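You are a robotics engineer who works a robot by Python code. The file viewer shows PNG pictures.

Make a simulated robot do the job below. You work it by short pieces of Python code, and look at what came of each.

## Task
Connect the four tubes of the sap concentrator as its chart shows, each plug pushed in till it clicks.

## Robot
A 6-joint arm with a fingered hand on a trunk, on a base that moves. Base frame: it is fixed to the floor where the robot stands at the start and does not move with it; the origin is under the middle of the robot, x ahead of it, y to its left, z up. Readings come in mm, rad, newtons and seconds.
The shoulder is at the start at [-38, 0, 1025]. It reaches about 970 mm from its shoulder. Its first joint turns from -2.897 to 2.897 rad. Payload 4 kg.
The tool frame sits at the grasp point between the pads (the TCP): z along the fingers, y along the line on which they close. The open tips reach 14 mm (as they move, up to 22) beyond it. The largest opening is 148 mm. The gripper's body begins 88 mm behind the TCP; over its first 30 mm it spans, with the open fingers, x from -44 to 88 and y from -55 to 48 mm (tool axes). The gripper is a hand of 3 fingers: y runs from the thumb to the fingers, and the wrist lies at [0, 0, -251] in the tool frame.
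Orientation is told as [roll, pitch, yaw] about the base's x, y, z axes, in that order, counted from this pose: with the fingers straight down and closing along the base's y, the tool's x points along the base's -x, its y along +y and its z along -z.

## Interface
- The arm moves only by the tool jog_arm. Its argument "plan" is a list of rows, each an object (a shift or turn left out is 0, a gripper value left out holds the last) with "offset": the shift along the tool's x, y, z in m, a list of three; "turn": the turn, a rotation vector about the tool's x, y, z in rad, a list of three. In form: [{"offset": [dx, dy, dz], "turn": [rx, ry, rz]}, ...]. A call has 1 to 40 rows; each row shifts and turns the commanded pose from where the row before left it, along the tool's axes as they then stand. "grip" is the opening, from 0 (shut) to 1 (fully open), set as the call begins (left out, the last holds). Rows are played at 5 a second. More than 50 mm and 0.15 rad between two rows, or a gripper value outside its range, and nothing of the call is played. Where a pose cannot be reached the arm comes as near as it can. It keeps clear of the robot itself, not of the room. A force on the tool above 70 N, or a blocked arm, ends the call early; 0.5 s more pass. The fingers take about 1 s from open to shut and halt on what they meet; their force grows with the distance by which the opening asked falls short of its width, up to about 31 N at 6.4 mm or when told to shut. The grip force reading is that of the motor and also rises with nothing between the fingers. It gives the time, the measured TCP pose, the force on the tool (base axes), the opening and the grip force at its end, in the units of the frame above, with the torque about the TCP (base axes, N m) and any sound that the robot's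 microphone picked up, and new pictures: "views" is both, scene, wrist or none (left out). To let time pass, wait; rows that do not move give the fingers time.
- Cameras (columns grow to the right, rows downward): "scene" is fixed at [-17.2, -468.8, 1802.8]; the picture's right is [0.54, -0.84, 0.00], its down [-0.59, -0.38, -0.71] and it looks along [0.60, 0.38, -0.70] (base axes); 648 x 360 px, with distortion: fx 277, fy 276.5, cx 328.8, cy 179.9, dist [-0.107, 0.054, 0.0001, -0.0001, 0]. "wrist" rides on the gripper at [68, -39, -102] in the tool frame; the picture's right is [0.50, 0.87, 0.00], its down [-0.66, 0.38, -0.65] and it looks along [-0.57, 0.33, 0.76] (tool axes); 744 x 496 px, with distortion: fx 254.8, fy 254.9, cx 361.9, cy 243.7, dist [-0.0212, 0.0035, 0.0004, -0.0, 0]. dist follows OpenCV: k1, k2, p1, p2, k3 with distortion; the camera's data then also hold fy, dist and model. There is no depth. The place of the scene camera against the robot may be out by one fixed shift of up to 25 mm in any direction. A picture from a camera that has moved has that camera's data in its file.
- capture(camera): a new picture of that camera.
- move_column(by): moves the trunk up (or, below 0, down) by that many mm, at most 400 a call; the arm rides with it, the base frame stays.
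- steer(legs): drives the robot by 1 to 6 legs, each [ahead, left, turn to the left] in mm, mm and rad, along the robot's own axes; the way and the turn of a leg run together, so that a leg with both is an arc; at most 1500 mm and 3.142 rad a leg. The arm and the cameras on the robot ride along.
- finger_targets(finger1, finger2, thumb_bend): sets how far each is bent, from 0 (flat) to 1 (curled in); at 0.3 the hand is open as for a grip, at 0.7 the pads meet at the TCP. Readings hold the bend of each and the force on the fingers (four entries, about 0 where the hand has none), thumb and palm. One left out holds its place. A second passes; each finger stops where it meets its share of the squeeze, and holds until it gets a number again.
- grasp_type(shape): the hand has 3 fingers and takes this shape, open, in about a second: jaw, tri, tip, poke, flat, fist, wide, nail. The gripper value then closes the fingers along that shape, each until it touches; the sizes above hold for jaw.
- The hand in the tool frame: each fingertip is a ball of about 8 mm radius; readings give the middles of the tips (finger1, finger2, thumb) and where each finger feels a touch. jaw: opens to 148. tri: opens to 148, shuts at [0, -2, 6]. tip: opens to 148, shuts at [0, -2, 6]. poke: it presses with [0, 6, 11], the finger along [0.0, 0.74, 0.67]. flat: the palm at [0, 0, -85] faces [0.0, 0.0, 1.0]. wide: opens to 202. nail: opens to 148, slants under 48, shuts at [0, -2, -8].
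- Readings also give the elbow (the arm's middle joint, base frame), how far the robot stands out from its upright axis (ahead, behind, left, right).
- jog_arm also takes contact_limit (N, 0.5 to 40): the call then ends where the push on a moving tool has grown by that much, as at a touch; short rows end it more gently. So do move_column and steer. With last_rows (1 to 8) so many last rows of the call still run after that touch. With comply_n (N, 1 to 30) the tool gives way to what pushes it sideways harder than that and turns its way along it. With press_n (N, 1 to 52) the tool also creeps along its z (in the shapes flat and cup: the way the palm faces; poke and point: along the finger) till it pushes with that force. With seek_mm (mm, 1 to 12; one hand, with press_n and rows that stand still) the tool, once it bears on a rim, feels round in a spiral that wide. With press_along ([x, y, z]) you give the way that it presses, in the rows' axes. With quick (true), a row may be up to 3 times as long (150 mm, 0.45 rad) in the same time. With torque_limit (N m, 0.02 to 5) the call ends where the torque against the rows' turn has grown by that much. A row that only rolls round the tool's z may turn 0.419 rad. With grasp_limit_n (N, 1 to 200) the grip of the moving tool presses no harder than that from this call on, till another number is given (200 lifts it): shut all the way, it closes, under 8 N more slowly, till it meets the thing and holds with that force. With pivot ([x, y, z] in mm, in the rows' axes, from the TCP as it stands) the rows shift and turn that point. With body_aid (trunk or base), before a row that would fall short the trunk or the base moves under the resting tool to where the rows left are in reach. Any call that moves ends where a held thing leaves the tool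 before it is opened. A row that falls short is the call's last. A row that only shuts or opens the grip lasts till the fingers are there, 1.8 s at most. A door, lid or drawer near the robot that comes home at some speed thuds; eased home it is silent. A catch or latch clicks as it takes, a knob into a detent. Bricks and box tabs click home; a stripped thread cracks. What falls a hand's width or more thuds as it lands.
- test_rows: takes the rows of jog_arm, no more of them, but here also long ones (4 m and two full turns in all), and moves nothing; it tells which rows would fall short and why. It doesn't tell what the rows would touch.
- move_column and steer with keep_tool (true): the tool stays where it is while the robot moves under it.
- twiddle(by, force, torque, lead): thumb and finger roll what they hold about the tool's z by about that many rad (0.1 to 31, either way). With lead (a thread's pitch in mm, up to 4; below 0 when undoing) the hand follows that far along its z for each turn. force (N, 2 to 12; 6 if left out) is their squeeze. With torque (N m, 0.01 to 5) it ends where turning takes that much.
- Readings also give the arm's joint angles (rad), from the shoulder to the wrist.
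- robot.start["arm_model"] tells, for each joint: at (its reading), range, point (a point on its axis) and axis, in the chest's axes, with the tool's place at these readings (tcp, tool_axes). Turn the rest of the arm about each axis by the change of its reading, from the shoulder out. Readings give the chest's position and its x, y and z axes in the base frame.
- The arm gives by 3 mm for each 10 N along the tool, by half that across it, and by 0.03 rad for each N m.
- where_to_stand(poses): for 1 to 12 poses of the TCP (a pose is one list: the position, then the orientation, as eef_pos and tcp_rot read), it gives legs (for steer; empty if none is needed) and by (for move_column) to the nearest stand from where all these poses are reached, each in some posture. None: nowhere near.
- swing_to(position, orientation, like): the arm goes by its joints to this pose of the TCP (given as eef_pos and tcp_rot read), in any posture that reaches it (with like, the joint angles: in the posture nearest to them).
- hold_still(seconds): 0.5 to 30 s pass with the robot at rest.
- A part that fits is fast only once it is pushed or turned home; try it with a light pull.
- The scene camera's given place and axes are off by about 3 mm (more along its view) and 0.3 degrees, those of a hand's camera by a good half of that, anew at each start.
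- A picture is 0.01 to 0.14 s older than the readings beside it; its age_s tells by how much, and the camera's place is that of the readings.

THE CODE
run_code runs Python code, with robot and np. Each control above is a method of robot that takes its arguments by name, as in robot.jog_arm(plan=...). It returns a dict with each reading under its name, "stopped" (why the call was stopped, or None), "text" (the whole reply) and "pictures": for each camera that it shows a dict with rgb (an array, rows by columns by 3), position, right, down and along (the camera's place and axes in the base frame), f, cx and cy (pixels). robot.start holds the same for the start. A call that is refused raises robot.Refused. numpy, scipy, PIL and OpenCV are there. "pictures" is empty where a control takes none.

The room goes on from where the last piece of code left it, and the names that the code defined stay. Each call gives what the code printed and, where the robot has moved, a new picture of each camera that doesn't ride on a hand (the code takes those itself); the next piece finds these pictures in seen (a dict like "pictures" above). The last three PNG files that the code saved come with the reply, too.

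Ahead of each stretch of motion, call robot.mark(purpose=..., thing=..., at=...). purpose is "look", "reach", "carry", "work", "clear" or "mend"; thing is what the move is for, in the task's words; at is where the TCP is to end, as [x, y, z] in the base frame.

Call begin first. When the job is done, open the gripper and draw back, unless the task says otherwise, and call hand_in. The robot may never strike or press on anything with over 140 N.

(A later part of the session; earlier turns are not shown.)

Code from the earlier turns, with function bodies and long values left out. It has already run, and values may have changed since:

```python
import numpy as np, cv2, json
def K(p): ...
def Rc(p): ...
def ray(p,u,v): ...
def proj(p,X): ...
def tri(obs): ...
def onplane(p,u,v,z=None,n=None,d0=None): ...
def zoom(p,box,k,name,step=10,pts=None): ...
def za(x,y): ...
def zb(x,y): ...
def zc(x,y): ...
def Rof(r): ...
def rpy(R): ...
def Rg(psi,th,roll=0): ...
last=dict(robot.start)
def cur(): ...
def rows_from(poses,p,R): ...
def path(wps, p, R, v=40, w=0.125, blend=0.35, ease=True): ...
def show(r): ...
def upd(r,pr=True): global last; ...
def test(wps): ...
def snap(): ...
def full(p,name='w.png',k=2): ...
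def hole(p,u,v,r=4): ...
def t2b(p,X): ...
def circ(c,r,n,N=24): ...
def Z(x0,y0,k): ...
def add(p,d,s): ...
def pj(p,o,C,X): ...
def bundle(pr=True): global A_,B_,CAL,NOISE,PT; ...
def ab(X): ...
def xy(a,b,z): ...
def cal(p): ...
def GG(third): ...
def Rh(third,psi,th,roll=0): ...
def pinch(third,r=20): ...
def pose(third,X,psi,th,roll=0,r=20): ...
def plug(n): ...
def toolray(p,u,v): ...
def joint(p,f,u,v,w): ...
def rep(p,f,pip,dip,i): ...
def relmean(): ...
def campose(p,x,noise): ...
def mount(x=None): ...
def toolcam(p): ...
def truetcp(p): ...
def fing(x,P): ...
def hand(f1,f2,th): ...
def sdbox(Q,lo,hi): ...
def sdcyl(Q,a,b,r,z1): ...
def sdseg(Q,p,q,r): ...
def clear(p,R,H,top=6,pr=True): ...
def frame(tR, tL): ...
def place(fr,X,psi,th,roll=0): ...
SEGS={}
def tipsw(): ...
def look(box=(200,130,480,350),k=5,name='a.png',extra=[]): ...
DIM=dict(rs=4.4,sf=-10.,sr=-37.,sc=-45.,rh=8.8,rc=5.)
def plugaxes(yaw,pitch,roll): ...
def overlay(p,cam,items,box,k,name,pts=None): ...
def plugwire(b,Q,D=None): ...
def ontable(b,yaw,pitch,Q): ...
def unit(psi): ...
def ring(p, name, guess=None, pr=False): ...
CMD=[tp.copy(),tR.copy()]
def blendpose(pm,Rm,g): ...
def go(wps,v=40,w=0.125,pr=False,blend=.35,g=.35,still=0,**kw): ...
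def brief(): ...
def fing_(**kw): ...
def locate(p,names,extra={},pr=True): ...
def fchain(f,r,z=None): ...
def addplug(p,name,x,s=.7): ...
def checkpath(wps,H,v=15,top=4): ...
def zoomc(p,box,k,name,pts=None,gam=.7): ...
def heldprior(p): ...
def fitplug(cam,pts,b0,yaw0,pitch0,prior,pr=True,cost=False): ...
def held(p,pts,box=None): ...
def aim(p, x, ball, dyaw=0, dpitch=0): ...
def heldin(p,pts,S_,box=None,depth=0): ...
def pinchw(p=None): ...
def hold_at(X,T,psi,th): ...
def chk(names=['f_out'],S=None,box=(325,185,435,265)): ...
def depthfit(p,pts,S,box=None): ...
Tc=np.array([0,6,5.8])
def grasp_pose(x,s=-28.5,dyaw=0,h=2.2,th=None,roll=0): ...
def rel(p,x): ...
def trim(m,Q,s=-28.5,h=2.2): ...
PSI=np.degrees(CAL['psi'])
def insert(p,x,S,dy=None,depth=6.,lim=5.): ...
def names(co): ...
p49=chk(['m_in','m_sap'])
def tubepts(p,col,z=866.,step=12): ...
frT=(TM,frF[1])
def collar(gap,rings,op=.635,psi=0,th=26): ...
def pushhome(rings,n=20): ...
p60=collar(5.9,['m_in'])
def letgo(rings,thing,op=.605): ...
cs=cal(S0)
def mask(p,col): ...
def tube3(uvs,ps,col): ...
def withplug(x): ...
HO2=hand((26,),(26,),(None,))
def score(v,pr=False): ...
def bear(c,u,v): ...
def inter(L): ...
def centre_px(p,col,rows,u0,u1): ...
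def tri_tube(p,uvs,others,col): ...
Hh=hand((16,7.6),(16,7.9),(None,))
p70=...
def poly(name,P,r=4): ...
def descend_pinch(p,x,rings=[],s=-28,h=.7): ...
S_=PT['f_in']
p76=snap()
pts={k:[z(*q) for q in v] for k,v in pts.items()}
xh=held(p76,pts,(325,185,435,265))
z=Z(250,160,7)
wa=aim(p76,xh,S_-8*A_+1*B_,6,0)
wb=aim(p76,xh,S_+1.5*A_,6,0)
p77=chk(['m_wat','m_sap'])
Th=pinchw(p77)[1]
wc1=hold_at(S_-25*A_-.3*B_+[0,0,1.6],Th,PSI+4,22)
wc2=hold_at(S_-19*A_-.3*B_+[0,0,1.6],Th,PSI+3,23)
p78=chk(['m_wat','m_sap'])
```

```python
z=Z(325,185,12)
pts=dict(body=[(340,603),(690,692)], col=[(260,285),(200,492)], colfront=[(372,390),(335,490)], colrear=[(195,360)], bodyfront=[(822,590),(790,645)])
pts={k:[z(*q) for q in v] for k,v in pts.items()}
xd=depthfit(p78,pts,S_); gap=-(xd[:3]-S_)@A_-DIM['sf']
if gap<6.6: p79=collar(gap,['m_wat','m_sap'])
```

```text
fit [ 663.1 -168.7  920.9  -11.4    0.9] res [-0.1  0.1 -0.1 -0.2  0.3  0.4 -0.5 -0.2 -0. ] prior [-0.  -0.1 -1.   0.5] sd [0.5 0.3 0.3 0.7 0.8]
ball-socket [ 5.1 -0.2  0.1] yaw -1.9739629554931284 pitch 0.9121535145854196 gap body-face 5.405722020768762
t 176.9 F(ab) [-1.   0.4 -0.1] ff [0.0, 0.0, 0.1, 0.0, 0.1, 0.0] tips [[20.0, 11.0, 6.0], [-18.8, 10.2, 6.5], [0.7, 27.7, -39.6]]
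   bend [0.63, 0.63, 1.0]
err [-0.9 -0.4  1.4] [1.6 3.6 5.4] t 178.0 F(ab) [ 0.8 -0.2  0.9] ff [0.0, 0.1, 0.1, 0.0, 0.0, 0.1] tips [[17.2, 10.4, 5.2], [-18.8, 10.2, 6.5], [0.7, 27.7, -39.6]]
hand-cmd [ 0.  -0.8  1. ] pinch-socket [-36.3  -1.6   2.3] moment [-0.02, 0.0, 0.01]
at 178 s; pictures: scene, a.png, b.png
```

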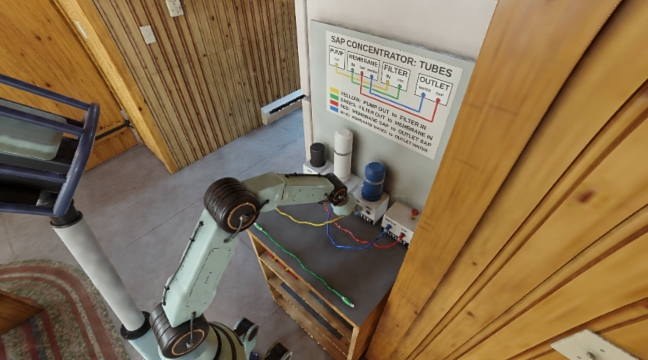

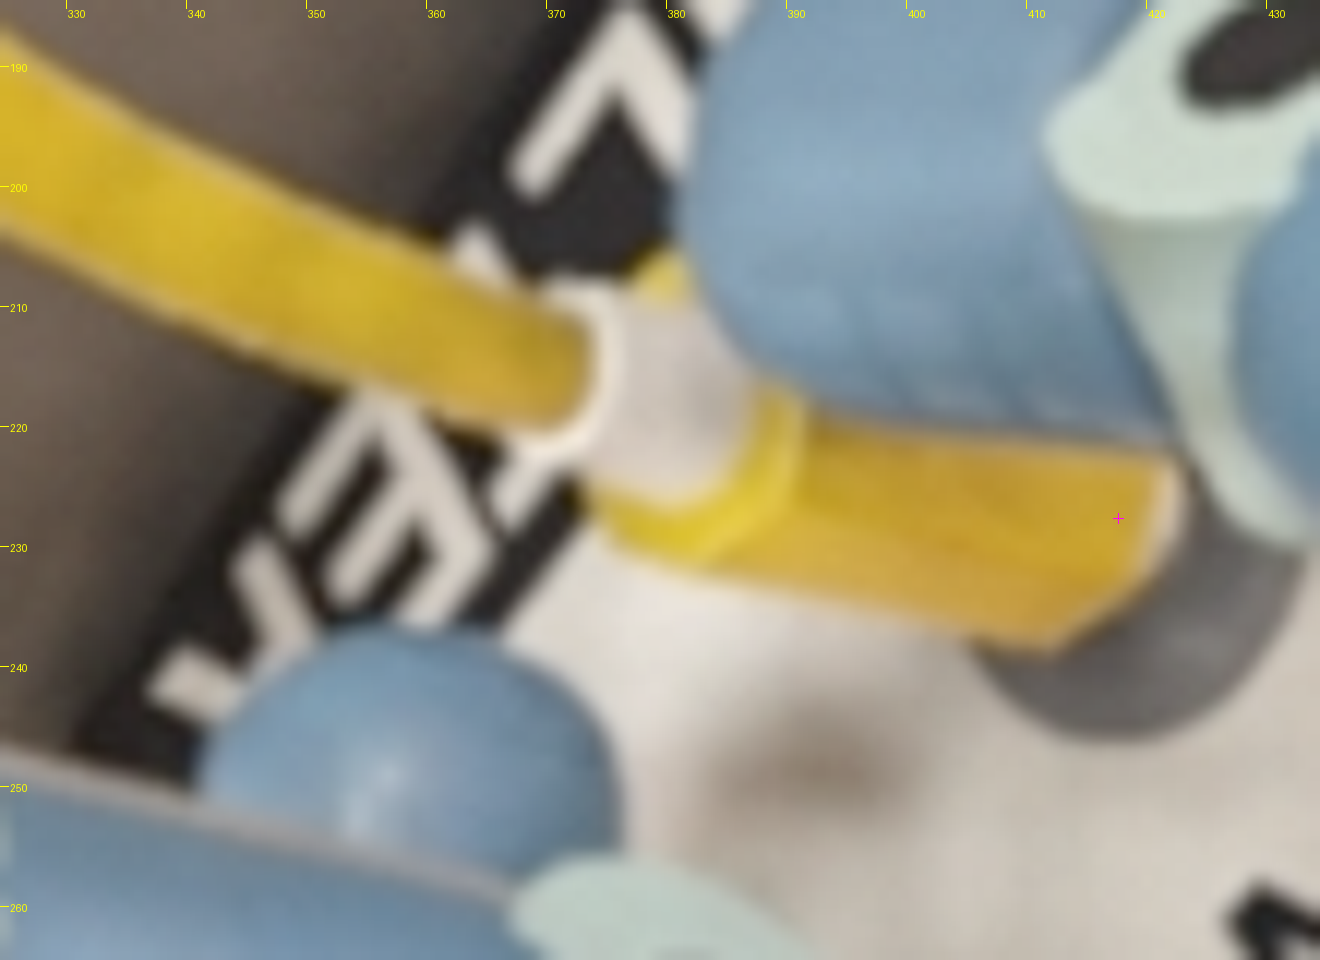

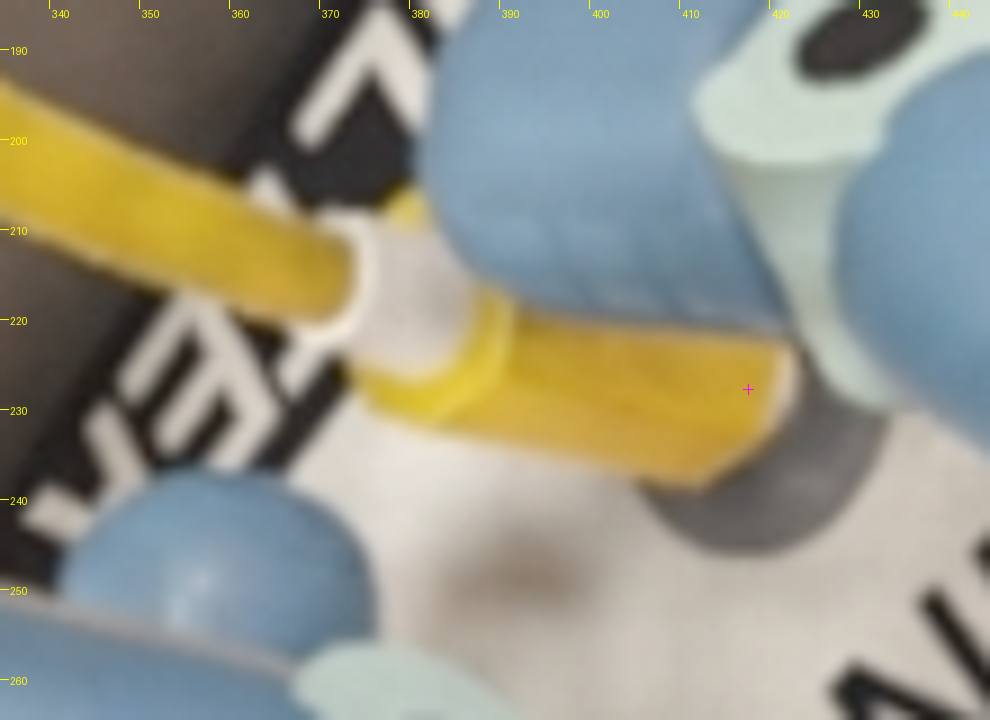

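```python
p80=pushhome(['m_wat','m_sap'])
```

```text
t 179.3 F(ab) [0.4 0.7 0.2] ff [2.4, 2.3, 0.1, 0.0, 0.0, 0.0] tips [[6.7, 3.0, 5.2], [-10.0, 4.5, 5.4], [0.7, 27.7, -39.6]]
   >> touch: [[1.8, 4.4, 11.0], [-5.2, 3.7, 10.1], -]
   bend [0.7, 0.68, 1.0]
hand-cmd [ 0.3 -0.6  1.3] pinch-socket [-42.1  -2.2   0.2] moment [0.0, 0.01, 0.03]
err [-11.9   0.1   2.6] [ 9.8 10.3 -1.6] t 181.3 F(ab) [-28.2   3.5   3.4] ff [15.7, 13.8, 0.0, 0.0, 0.0, 0.1] tips [[4.1, -2.0, 5.2], [-13.6, -0.7, 4.4], [-0.4, 27.8, -37.6]]
   >> touch: [[1.9, 2.4, 12.7], [-11.0, 2.7, 14.2], -]
Traceback (most recent call last):
  File "code60", line 5, in chk
    if names: locate(p,names,pr=False)
              ~~~~~~^^^^^^^^^^^^^^^^^^
  File "code40", line 3, in locate
    obs=[(n,ring(p,n),.3) for n in names]+[(n,uv,.7) for n,uv in extra.items()]
            ~~~~^^^^^
  File "code37", line 16, in ring
    s=least_squares(lambda v:np.r_[np.linalg.norm(Pp-v[:2],axis=1)-v[2],(v[2]-RR)*RW],[0,0,RR],loss='cauchy',f_scale=.2)
  File "code37", line 16, in <lambda>
    s=least_squares(lambda v:np.r_[np.linalg.norm(Pp-v[:2],axis=1)-v[2],(v[2]-RR)*RW],[0,0,RR],loss='cauchy',f_scale=.2)
                                                  ~~^~~~~~
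ValueError: operands could not be broadcast together with shapes (0,) (2,)
at 181 s; pictures: scene, a.png
```

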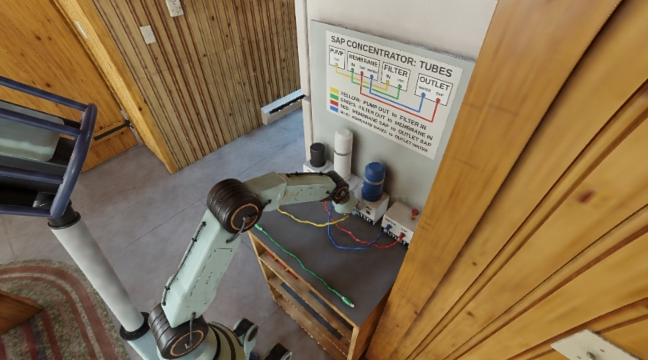

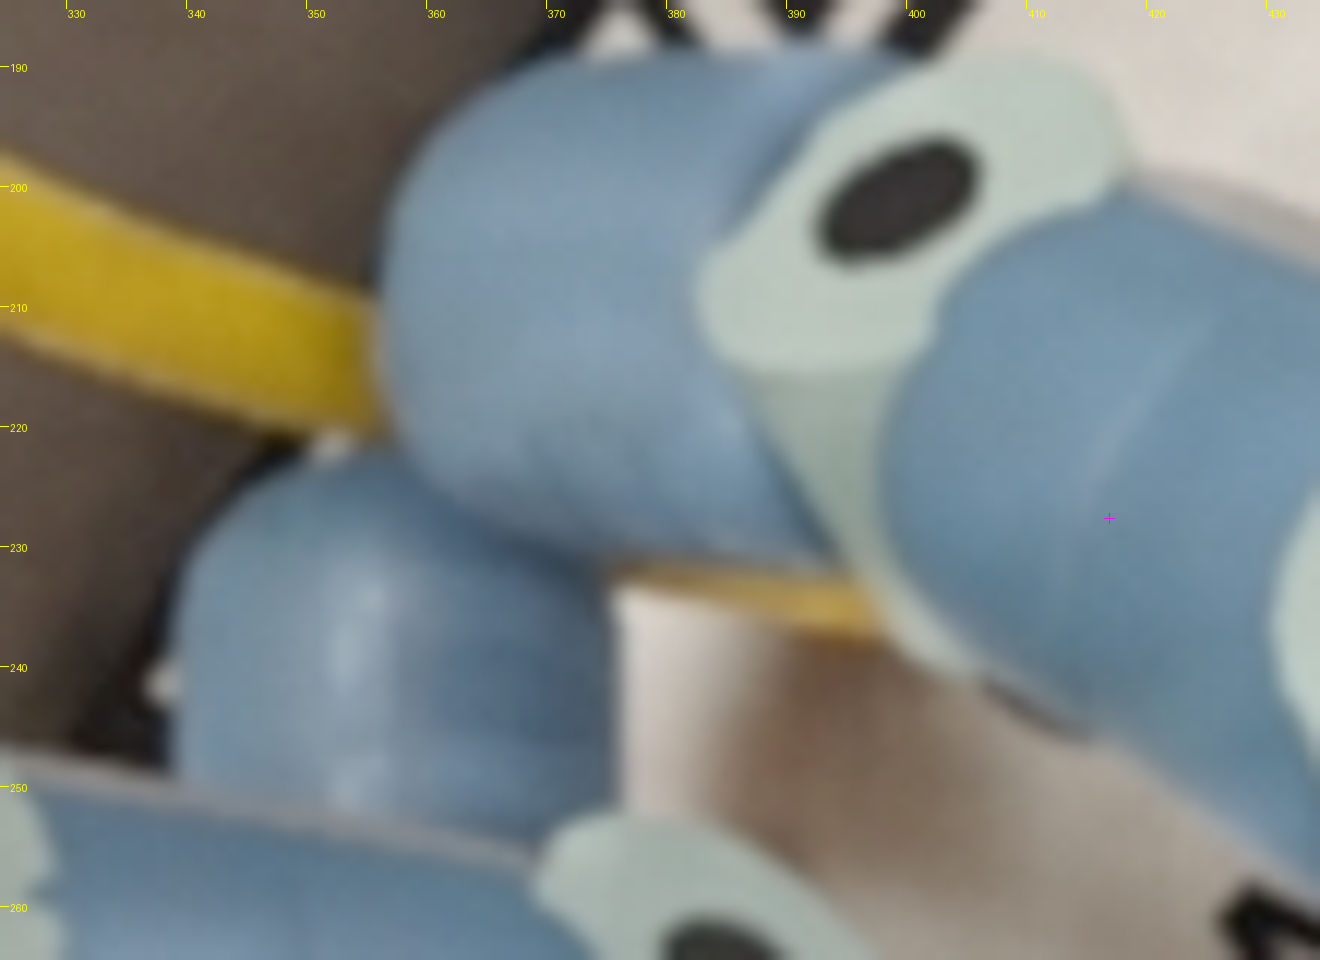

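```python
p80=chk(['m_wat']); full(p80)
tp,tR=truetcp(p80); print('tips',ab(tp+np.array(last['fingertips'])[:2]@tR.T-S_),'touch',ab(tp+np.array(last['touch'][:2],float)@tR.T-S_))
z=Z(325,185,12)
pts=dict(body=[(720,575),(1000,648)], col=[(590,280),(590,480)], colfront=[(752,420),(720,490)], colrear=[(592,360)], bodyfront=[(1158,490),(1120,595)])
pts={k:[z(*q) for q in v] for k,v in pts.items()}
xd=depthfit(p79,pts,S_)
```

```text
hand-cmd [-11.9   1.2   2.8] pinch-socket [-39.3  -2.5  -0.3] moment [0.07, 0.25, -0.08]
tips [[-39.9   6.3   0.5]
 [-39.1 -11.4   1.6]] touch [[-32.7   4.1  -4.4]
 [-31.8  -8.8  -5.7]]
fit [ 662.1 -168.5  920.8  -12.7    1.5] res [-0.6  0.2 -0.4 -0.5  0.6  0.7 -0.8 -0.3 -0.1] prior [ 0.3 -0.7 -1.6  0.8] sd [0.6 0.3 0.3 0.6 0.7]
ball-socket [ 4.1 -0.1 -0.1] yaw -3.2383548988683017 pitch 1.5218427076221996 gap body-face 6.413696122160989
at 181 s; pictures: a.png, w.png
```

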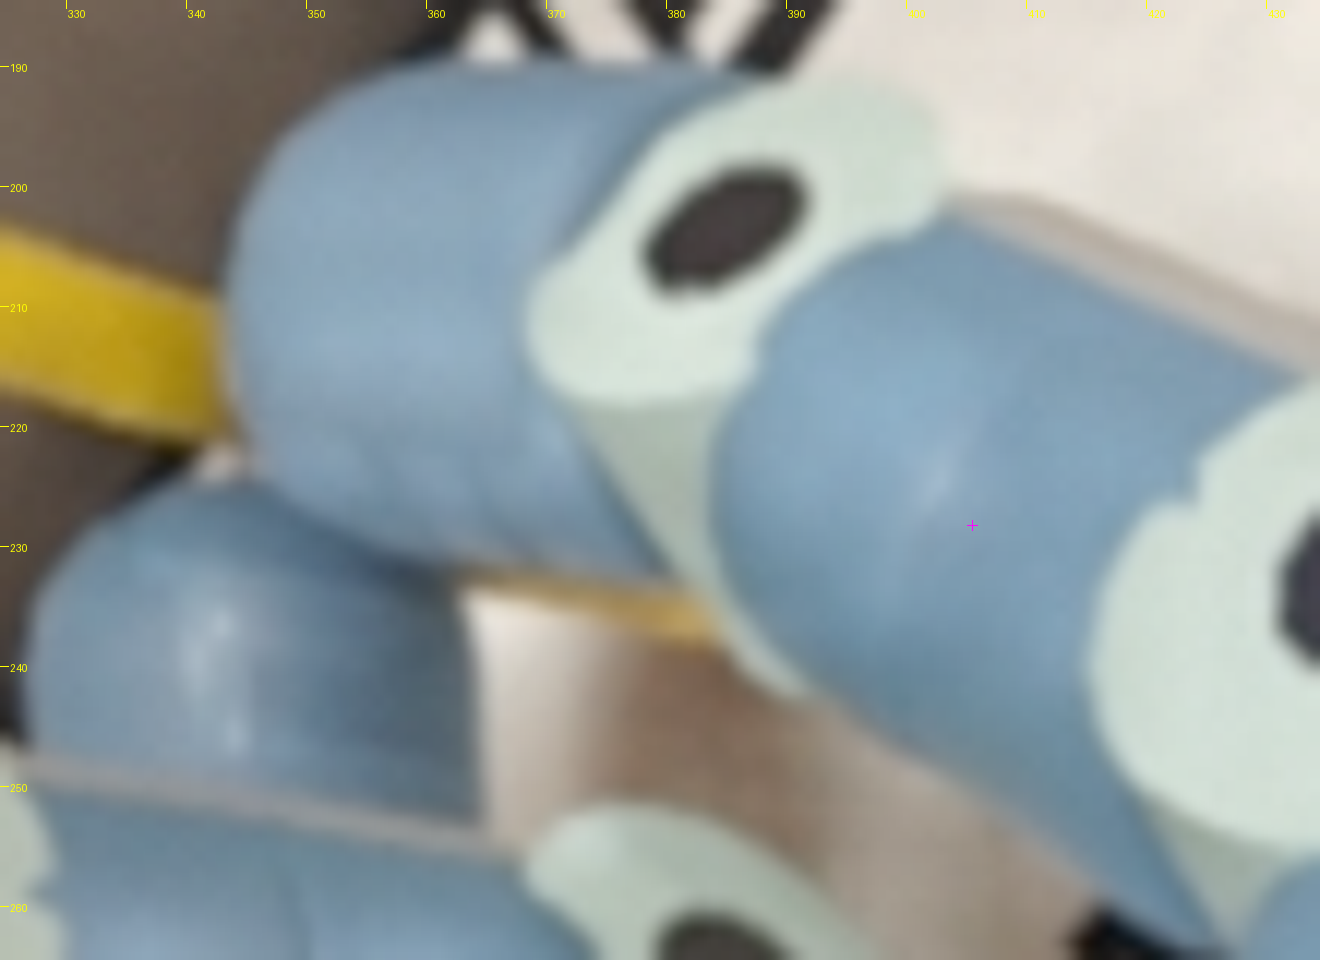

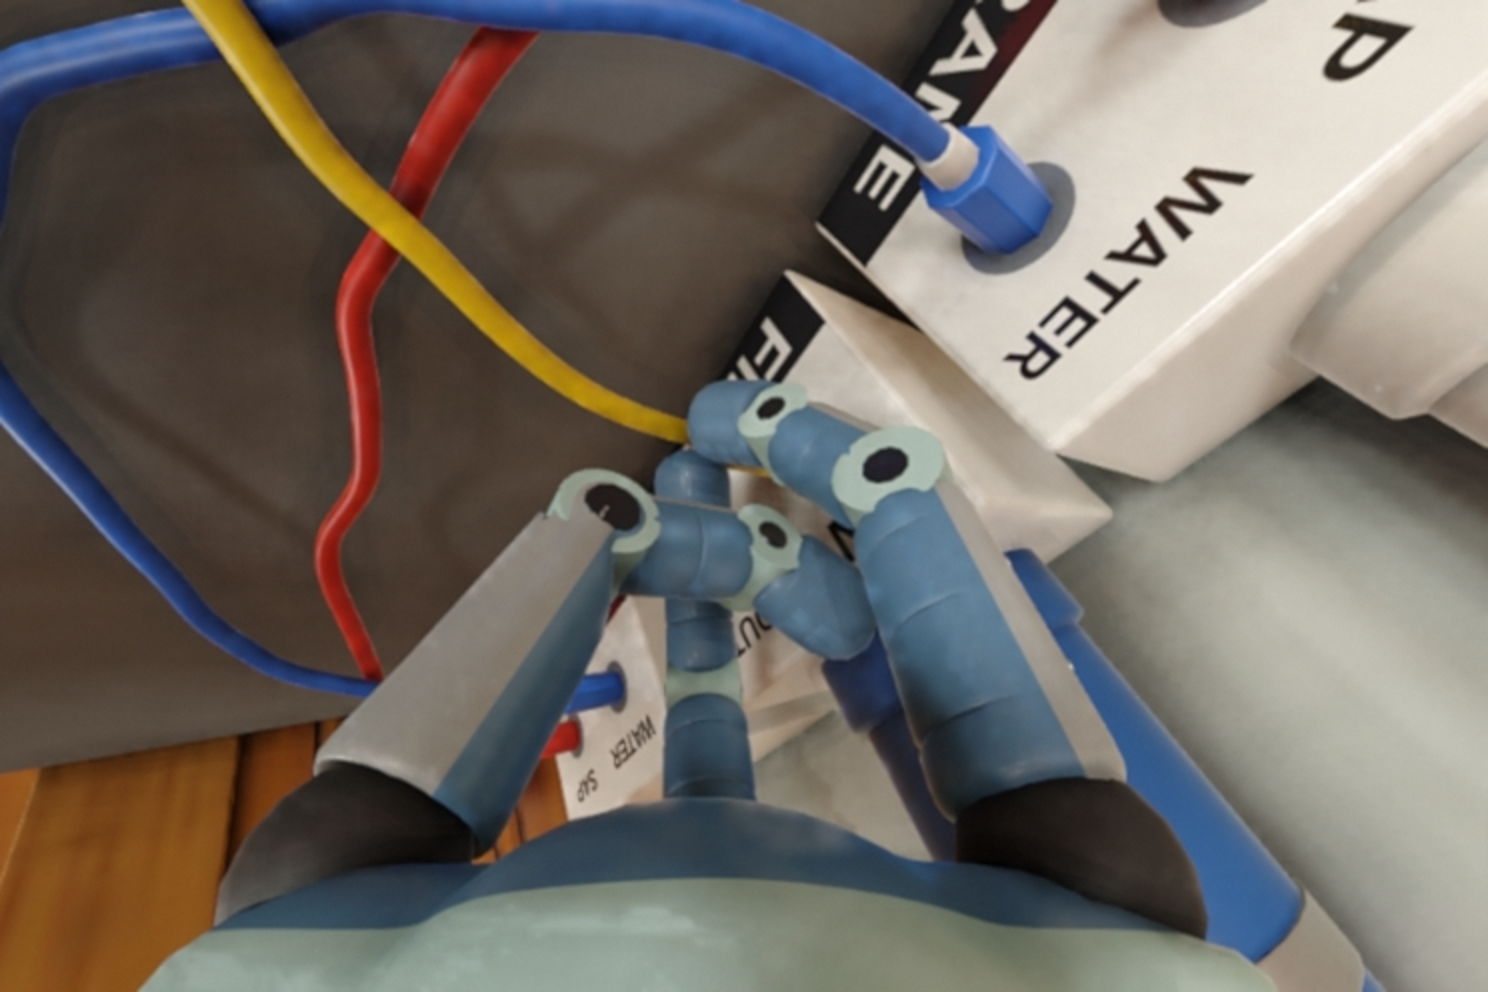

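```python
wc=hold_at(S_-41.5*A_+1.2*B_+[0,0,-1.2],Tc,PSI,26)
robot.mark(purpose='mend',thing='yellow plug in FILTER IN',at=list(wc[0]))
go([(CMD[0]-19*A_,CMD[1])],v=8,g=0)
fing_(finger1=.635,finger2=.635)
p81=chk(['m_wat'],box=(335,185,445,265))
```

```text
STOPPED stopped in row 4: the held thing left the tool; the commanded pose is now the measured one
t 183.1 F(ab) [-3.4 -0.7  0.6] ff [0.3, 1.5, 0.0, 0.1, 0.0, 0.0] tips [[8.1, 1.5, 6.5], [-8.0, 2.6, 6.4], [-0.4, 27.8, -37.6]]
   >> touch: [[3.0, 4.0, 10.2], [-4.8, 3.9, 9.9], -]
t 185.1 F(ab) [-0.5 -0.2 -0. ] ff [0.0, 0.0, 0.0, 0.0, 0.1, 0.0] tips [[17.7, 10.4, 6.6], [-19.9, 10.0, 5.8], [-0.4, 27.8, -37.6]]
   bend [0.63, 0.63, 0.99]
hand-cmd [ 3.   0.5 -0.3] pinch-socket [-33.9   0.4   2.4] moment [0.02, -0.02, 0.0]
at 185 s; pictures: scene, a.png
```

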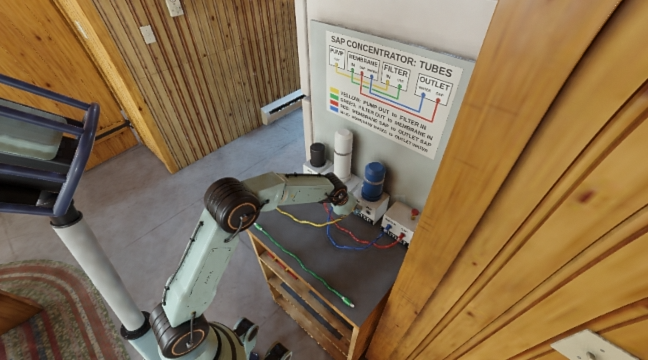

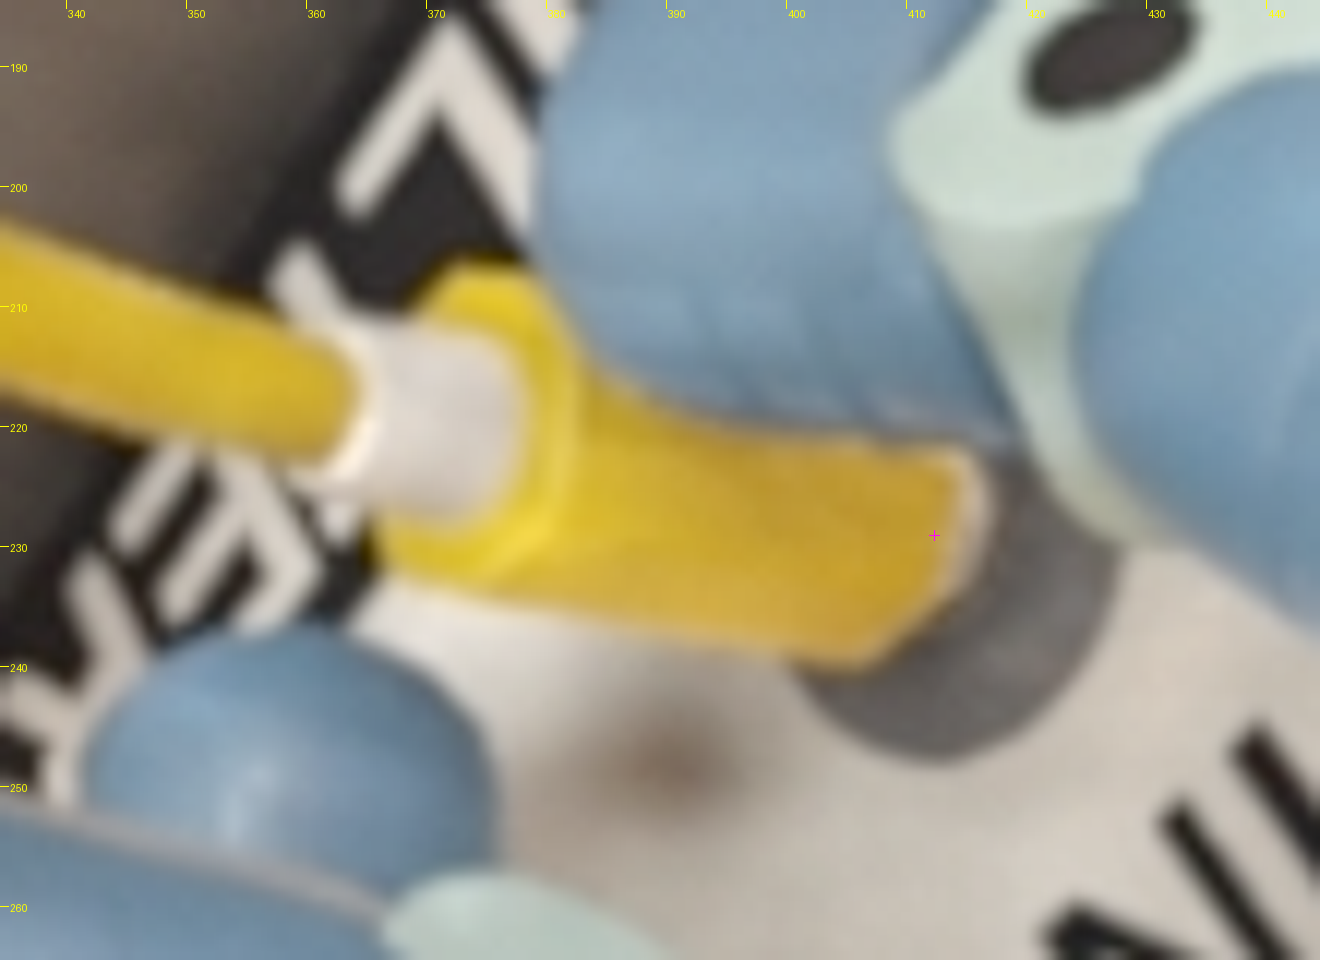

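```python
tp,tR=truetcp(p81); CMD[0]=(tp+cur()[0])/2
def droopfit(p,pts,S):
    def pri(b,yaw,pitch,Q):
        e=Q[:,0]; X=b+e*((S-b)@A_+1)/(e@A_)-S
        return [X@B_/.3,X[2]/.3,(yaw-PSI)/3,(pitch-4.5)/2.5,((b-S)@A_-4.7)/.6]
    x=fitplug(cal(p),pts,S+5*A_,PSI,4,pri,pr=False); C=x[:3]-42*plugaxes(x[3],x[4],0)[:,0]
    print('ball-socket',ab(x[:3]-S),'yaw',round(x[3]-PSI,1),'pitch',round(x[4],1),'collar-socket',ab(C-S)); return x,C
z=Z(335,185,12)
pts=dict(body=[(480,595),(820,668)], col=[(400,312),(390,518)], colfront=[(528,420),(495,505)], colrear=[(360,400)], bodyfront=[(960,500),(930,590)])
pts={k:[z(*q) for q in v] for k,v in pts.items()}
xd,Cc=droopfit(p81,pts,S_)
z=Z(325,185,12)
for nm,p_,Sx,pp in [('yel1',p79,S_,dict(body=[(720,575),(1000,648)], col=[(590,280),(590,480)], colfront=[(752,420),(720,490)], colrear=[(592,360)], bodyfront=[(1158,490),(1120,595)])),
  ('blueL',p49,PT['m_wat'],dict(body=[(760,648),(1000,675)], col=[(600,360),(600,555)], colfront=[(750,450),(720,540)], colrear=[(585,440)], bodyfront=[(1172,540),(1145,615)])),
  ('redL',p60,PT['m_sap'],dict(body=[(700,600),(1040,658)], col=[(620,322),(580,515)], colfront=[(732,410),(700,505)], colrear=[(560,400)], bodyfront=[(1153,500),(1125,595)])),
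  ('redR',p70,PT['o_sap'],dict(body=[(700,605),(990,668)], col=[(640,305),(590,505)], colfront=[(765,400),(725,495)], colrear=[(595,380)], bodyfront=[(1168,510),(1135,605)]))]:
    print(nm,end=' '); droopfit(p_,{k:[z(*q) for q in v] for k,v in pp.items()},Sx)
```

```text
ball-socket [ 4.1 -0.2 -0. ] yaw -1.1 pitch 3.8 collar-socket [-37.8   0.6  -2.8]
yel1 ball-socket [ 4.5 -0.2 -0.1] yaw -3.0 pitch 2.1 collar-socket [-37.4   2.   -1.6]
blueL ball-socket [ 4.8 -0.1  0.2] yaw 0.7 pitch 1.3 collar-socket [-37.2  -0.6  -0.7]
redL ball-socket [ 4.  -0.  -0.3] yaw -0.0 pitch 2.9 collar-socket [-37.9   0.   -2.4]
redR ball-socket [ 4.7 -0.3  0.2] yaw -3.7 pitch 2.1 collar-socket [-37.2   2.3  -1.4]
at 185 s; pictures: none, as the robot has not moved
```

```python
wc=hold_at(S_-41*A_+.8*B_+[0,0,-2.2],Tc,PSI,26)
go([wc],v=6,w=.06,g=0)
q=chk(['m_wat'])
fing_(finger1=.69,finger2=.69)
p82=chk(['m_wat'])
def touches(p):
    tp,tR=truetcp(p); print('tips',ab(tp+np.array(last['fingertips'])[:2]@tR.T-S_).tolist().__repr__()[:0],ab(tp+np.array(last['fingertips'])[:2]@tR.T-S_).round(1).tolist(),'touch',[None if not isinstance(t,(list,tuple)) else ab(tp+tR@np.array(t,float)-S_).round(1).tolist() for t in last['touch'][:2]])
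touches(p82)
```

```text
err [ 0.1 -0.  -1.2] [0.9 5.7 3.4] t 185.7 F(ab) [0.1 0.7 0.3] ff [0.1, 0.0, 0.0, 0.0, 0.0, 0.1] tips [[17.7, 10.4, 6.6], [-19.9, 10.0, 5.8], [-0.4, 27.8, -37.6]]
hand-cmd [0.4 0.1 0.5] pinch-socket [-36.4  -0.2  -1.7] moment [0.04, -0.04, 0.06]
t 186.9 F(ab) [1.  0.2 0.8] ff [4.6, 4.3, 0.1, 0.0, 0.0, 0.1] tips [[9.0, 5.1, 7.0], [-9.8, 4.6, 6.7], [-0.2, 27.7, -40.2]]
   >> touch: [[3.8, 4.7, 7.4], [-3.5, 6.1, 7.5], -]
   bend [0.68, 0.68, 1.0]
hand-cmd [0.9 0.2 0.9] pinch-socket [-40.4   0.6  -4.1] moment [0.02, -0.02, -0.04]
tips  [[-40.4, 10.0, -2.8], [-40.9, -8.8, -2.7]] touch [[-40.6, 4.8, -3.3], [-39.2, -2.5, -2.8]]
at 187 s; pictures: scene, a.png
```

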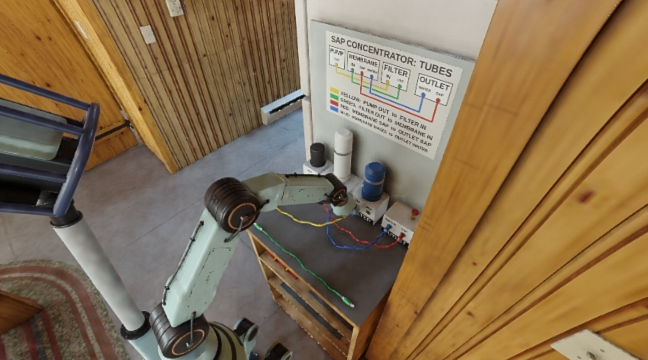

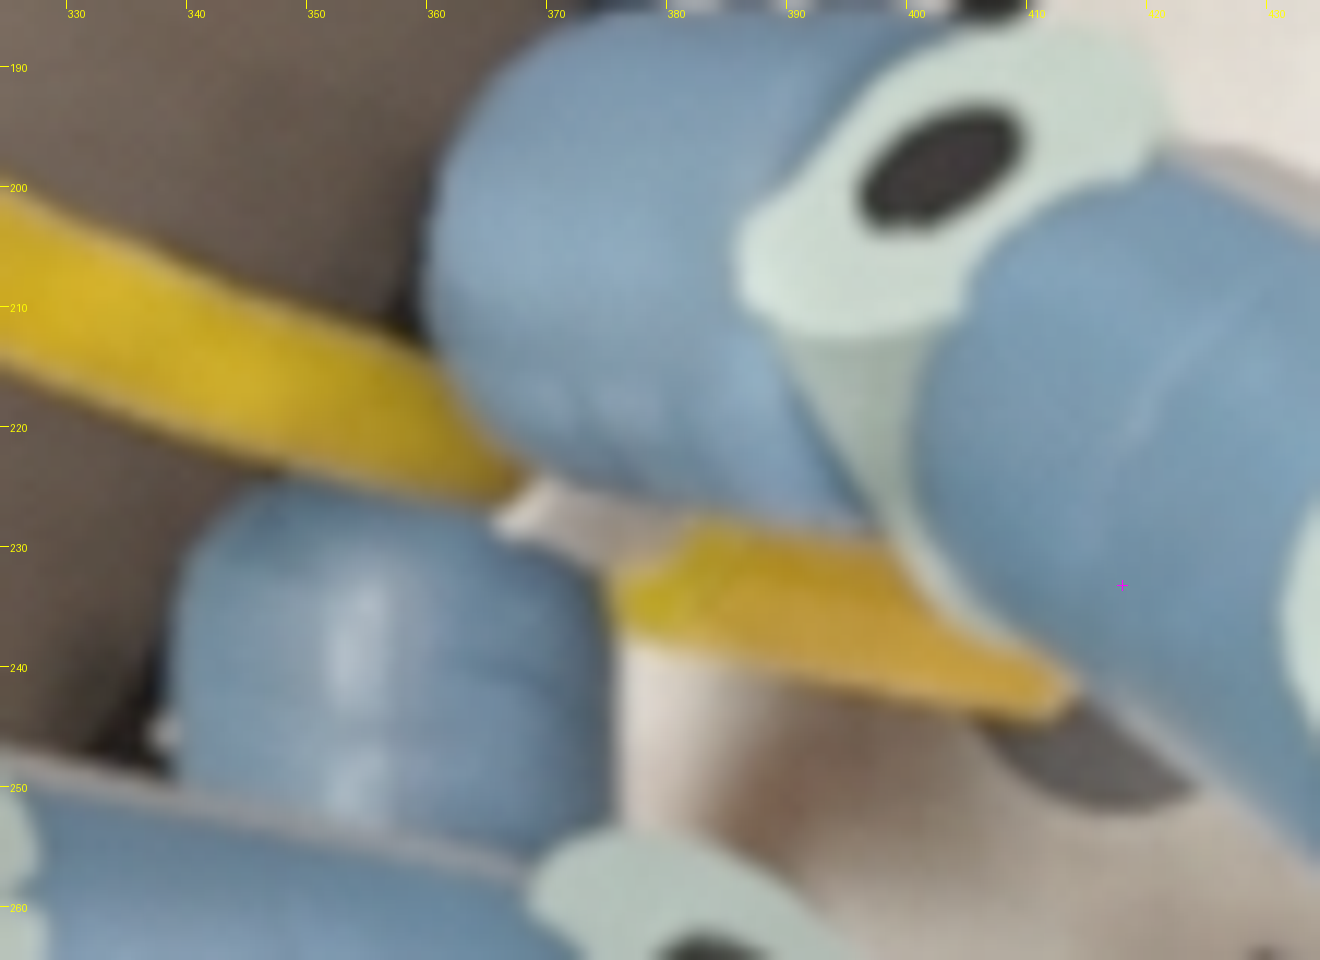

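```python
def push2(p,rings,n=20):
    tp,tR=truetcp(p); e=ab((tp+np.array(last['fingertips'])[:2]@tR.T).mean(0)-S_); up=-e[1]*.8*B_+[0,0,-e[2]*.9]
    pa,Ra=CMD[0].copy(),CMD[1].copy()
    go([(pa+3*A_+up,Ra),(pa+n*A_+up,Ra)],v=4,g=0,contact_limit=32)
    q=chk(rings); touches(q); return q
robot.mark(purpose='work',thing='yellow plug into FILTER IN',at=list(CMD[0]+12*A_))
p83=push2(p82,['m_wat'])
```

```text
err [-7.8  0.1  0.7] [ 2.2 13.6  4.4] t 188.7 F(ab) [-18.6  -0.4   0.5] ff [9.7, 10.2, 0.0, 0.0, 0.0, 0.1] tips [[10.0, 6.0, 7.2], [-10.5, 6.0, 6.6], [0.9, 28.1, -39.4]]
   >> touch: [[6.9, 7.7, 8.7], [-7.7, 9.4, 9.3], -]
   >> heard: snap
hand-cmd [-7.6 -0.   1.1] pinch-socket [-28.   0.  -1.] moment [0.01, 0.07, -0.01]
tips  [[-28.1, 10.3, 0.1], [-28.2, -10.2, 0.6]] touch [[-25.9, 7.2, -0.6], [-24.0, -7.4, -0.4]]
at 189 s; pictures: scene, a.png
```

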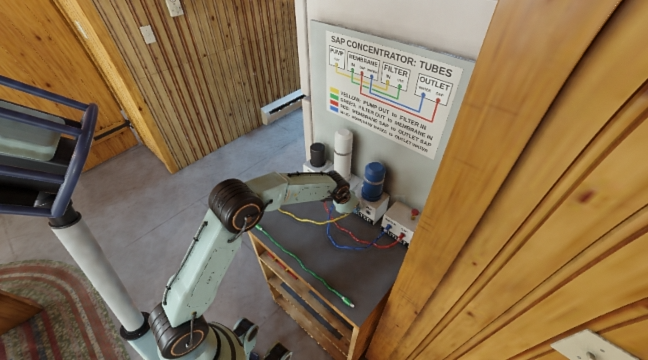

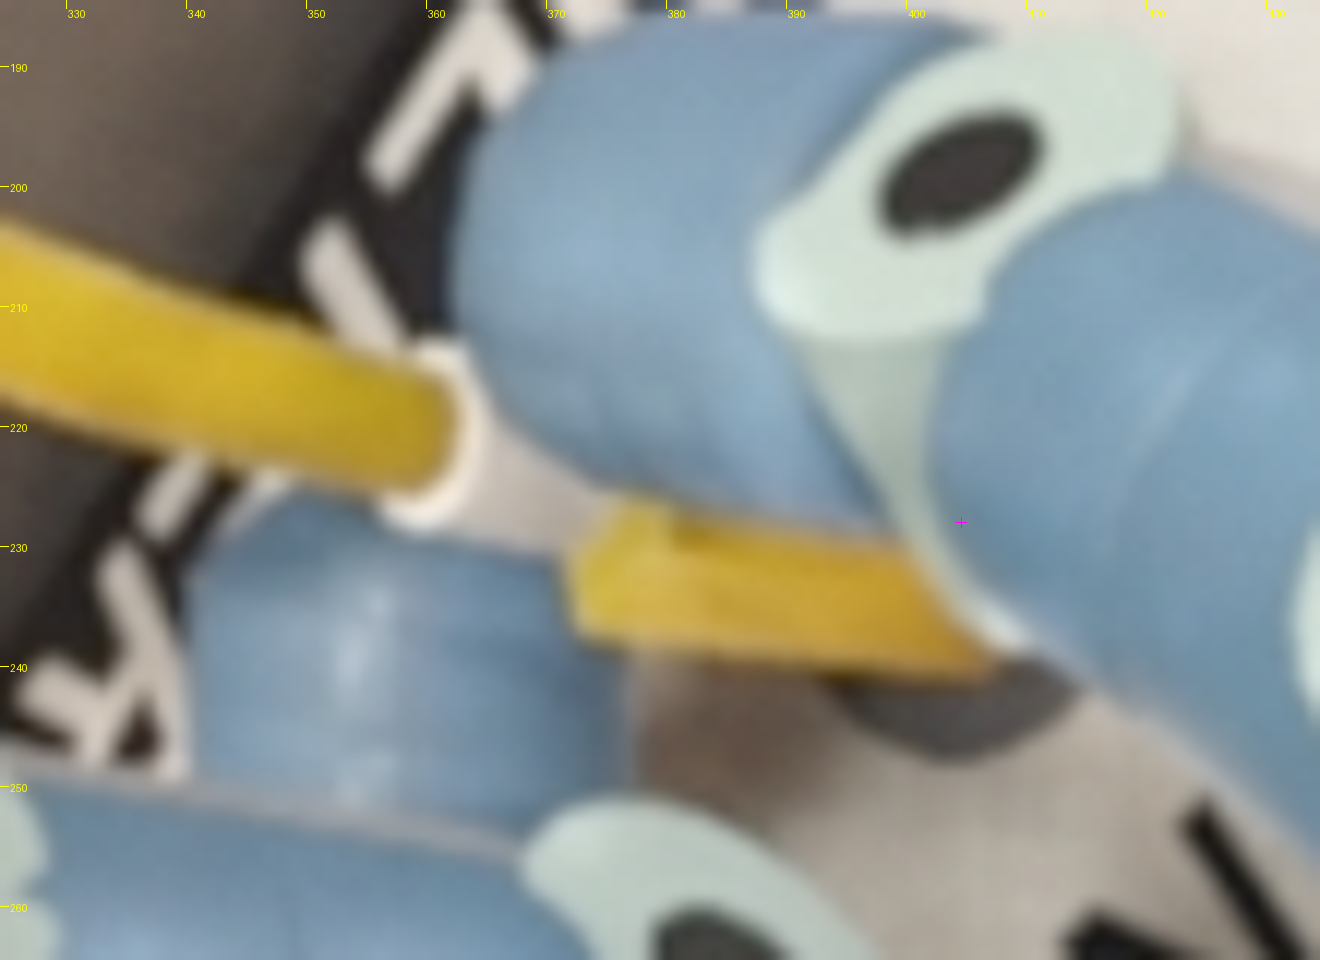

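```python
p84=letgo(['m_wat'],'yellow plug (right end)')
sc=robot.capture(camera='scene')['pictures']['scene']; zoom(sc,(240,170,360,260),10,'b.png',step=10)
z=Z(240,170,10)
```

```text
err [ 1.6  0.1 -0.6] [0.3 1.8 1.4] t 189.9 F(ab) [ 1.9 -0.4  0.2] ff [0.0, 0.0, 0.1, 0.0, 0.1, 0.1] tips [[9.5, -1.2, 4.6], [-10.8, -0.2, 4.4], [0.6, 27.8, -38.5]]
t 191.0 F(ab) [ 0.5 -0.3 -0.2] ff [0.0, 0.0, 0.1, 0.0, 0.0, 0.0] tips [[22.4, 13.3, 6.7], [-22.2, 13.6, 6.2], [-0.9, 28.5, -38.5]]
   bend [0.6, 0.6, 1.0]
hand-cmd [1.  0.3 0.4] pinch-socket [-28.8   0.7   1.9] moment [0.03, 0.0, 0.02]
at 191 s; pictures: scene, a.png, b.png
```

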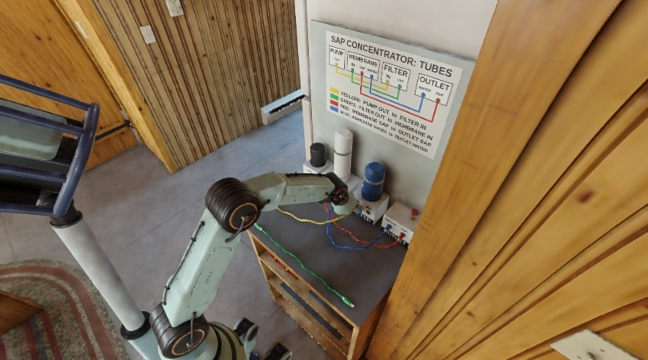

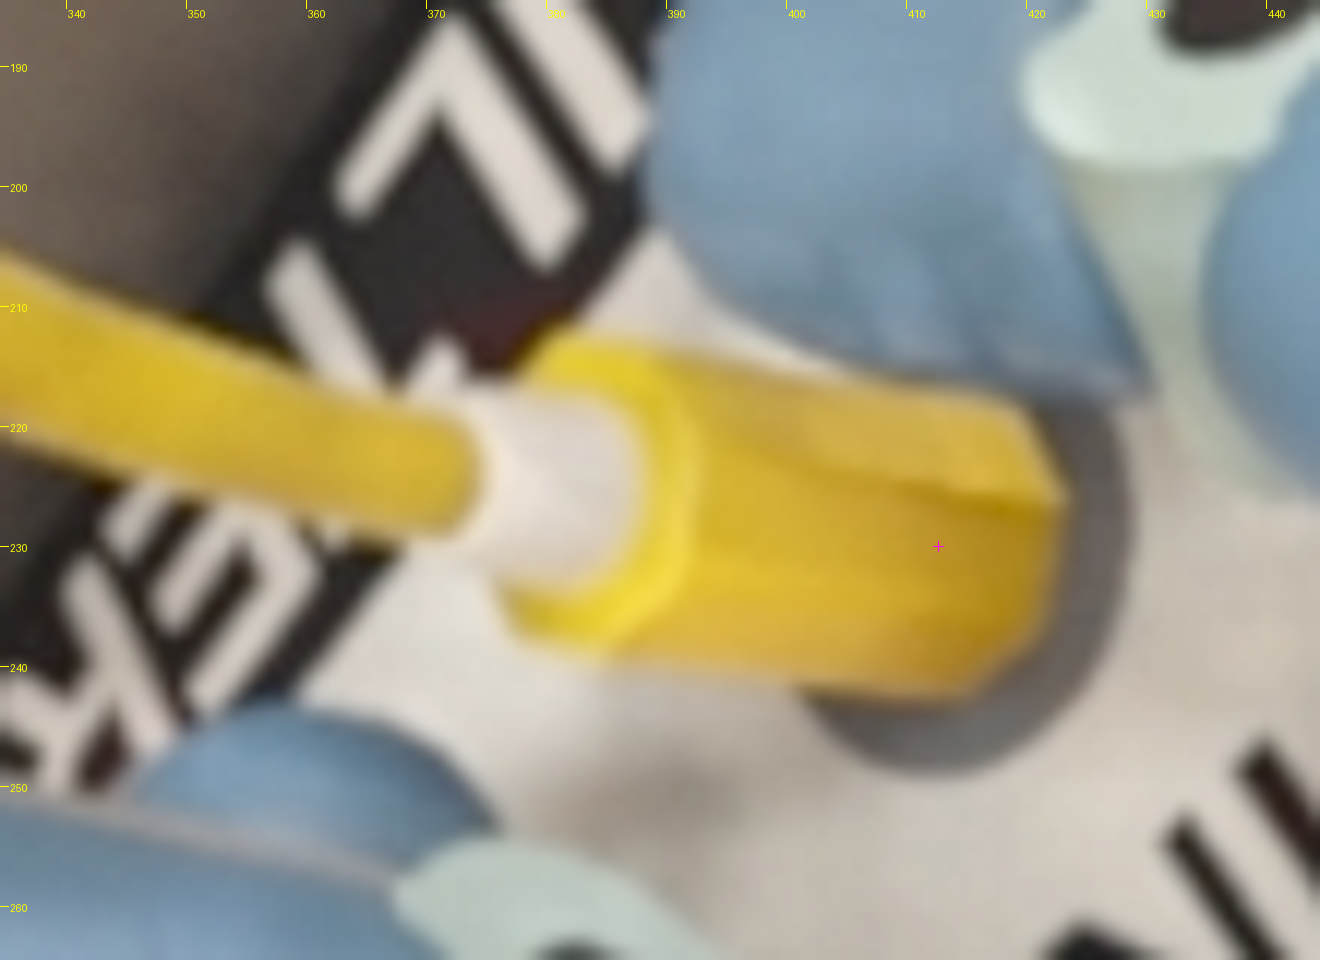

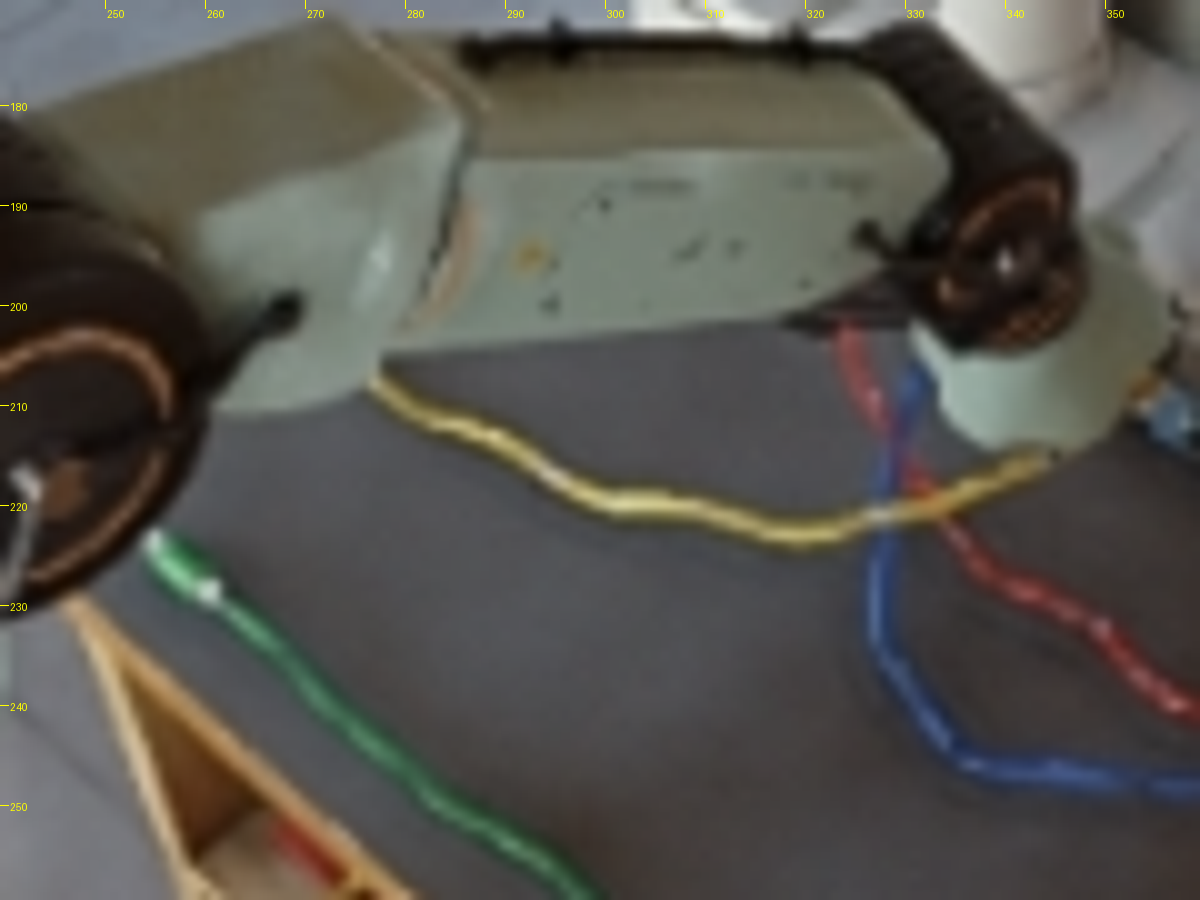

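```python
for q in [(375,382),(420,418),(490,436),(550,475),(620,503),(700,508),(790,535)]: print(ab(onplane(cs,*z(*q),z=866)),end=' ')
SEGS['yr1']=(np.array([676,-57.4,921.]),np.array([632,-57.4,921.]),8)
poly('yel',[(632,-57.4,921),(590,-50,917),(545,-15,907),(505,50,885),(485,110,868),(480,200,866)])
pa,Ra=CMD[0].copy(),CMD[1].copy()
wps=[(pa-8*A_+[0,0,16],Ra),place(frT,xy(612,-40,965),PSI+5,25),place(frT,xy(520,130,955),PSI+60,23),place(frT,xy(484,232,925),PSI+82,22)]
checkpath(wps,HO2,top=6)
print(robot.test_rows(plan=rows_from(wps,*CMD))['text'][:100])
robot.mark(purpose='reach',thing='yellow plug (left end)',at=list(place(frT,xy(484,245,871),PSI+82,22)[0]))
go(wps,v=32,w=.13)
p85=snap(); full(p85)
```

```text
[476.  215.9 866. ] [475.6 186.2 866. ] [488.9 156.5 866. ] [491.5 122.2 866. ] [500.7  89.7 866. ] [520.9  63.  866. ] [535.4  25.6 866. ] [(9.9, 'f2', 'yr1'), (10.3, 'f1', 'yr1'), (14.9, 'f2', 'yel_0'), (15.3, 'f1', 'yel_0'), (24.9, 'f2', 'filt'), (25.8, 'f1', 'filt')]
every row is in reach
fingertips at the last pose, as now bent (base frame): [[493.0, 156.0, 925.0],
err [ 0.1  0.3 -0.3] [-3.1 -0.1  3.2] t 194.3 F(ab) [ 0.3 -0.   0.1] ff [0.0, 0.1, 0.0, 0.0, 0.1, 0.0] tips [[22.4, 13.3, 6.7], [-22.2, 13.6, 6.2], [-0.1, 27.9, -37.7]]
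at 194 s; pictures: scene, w.png
```

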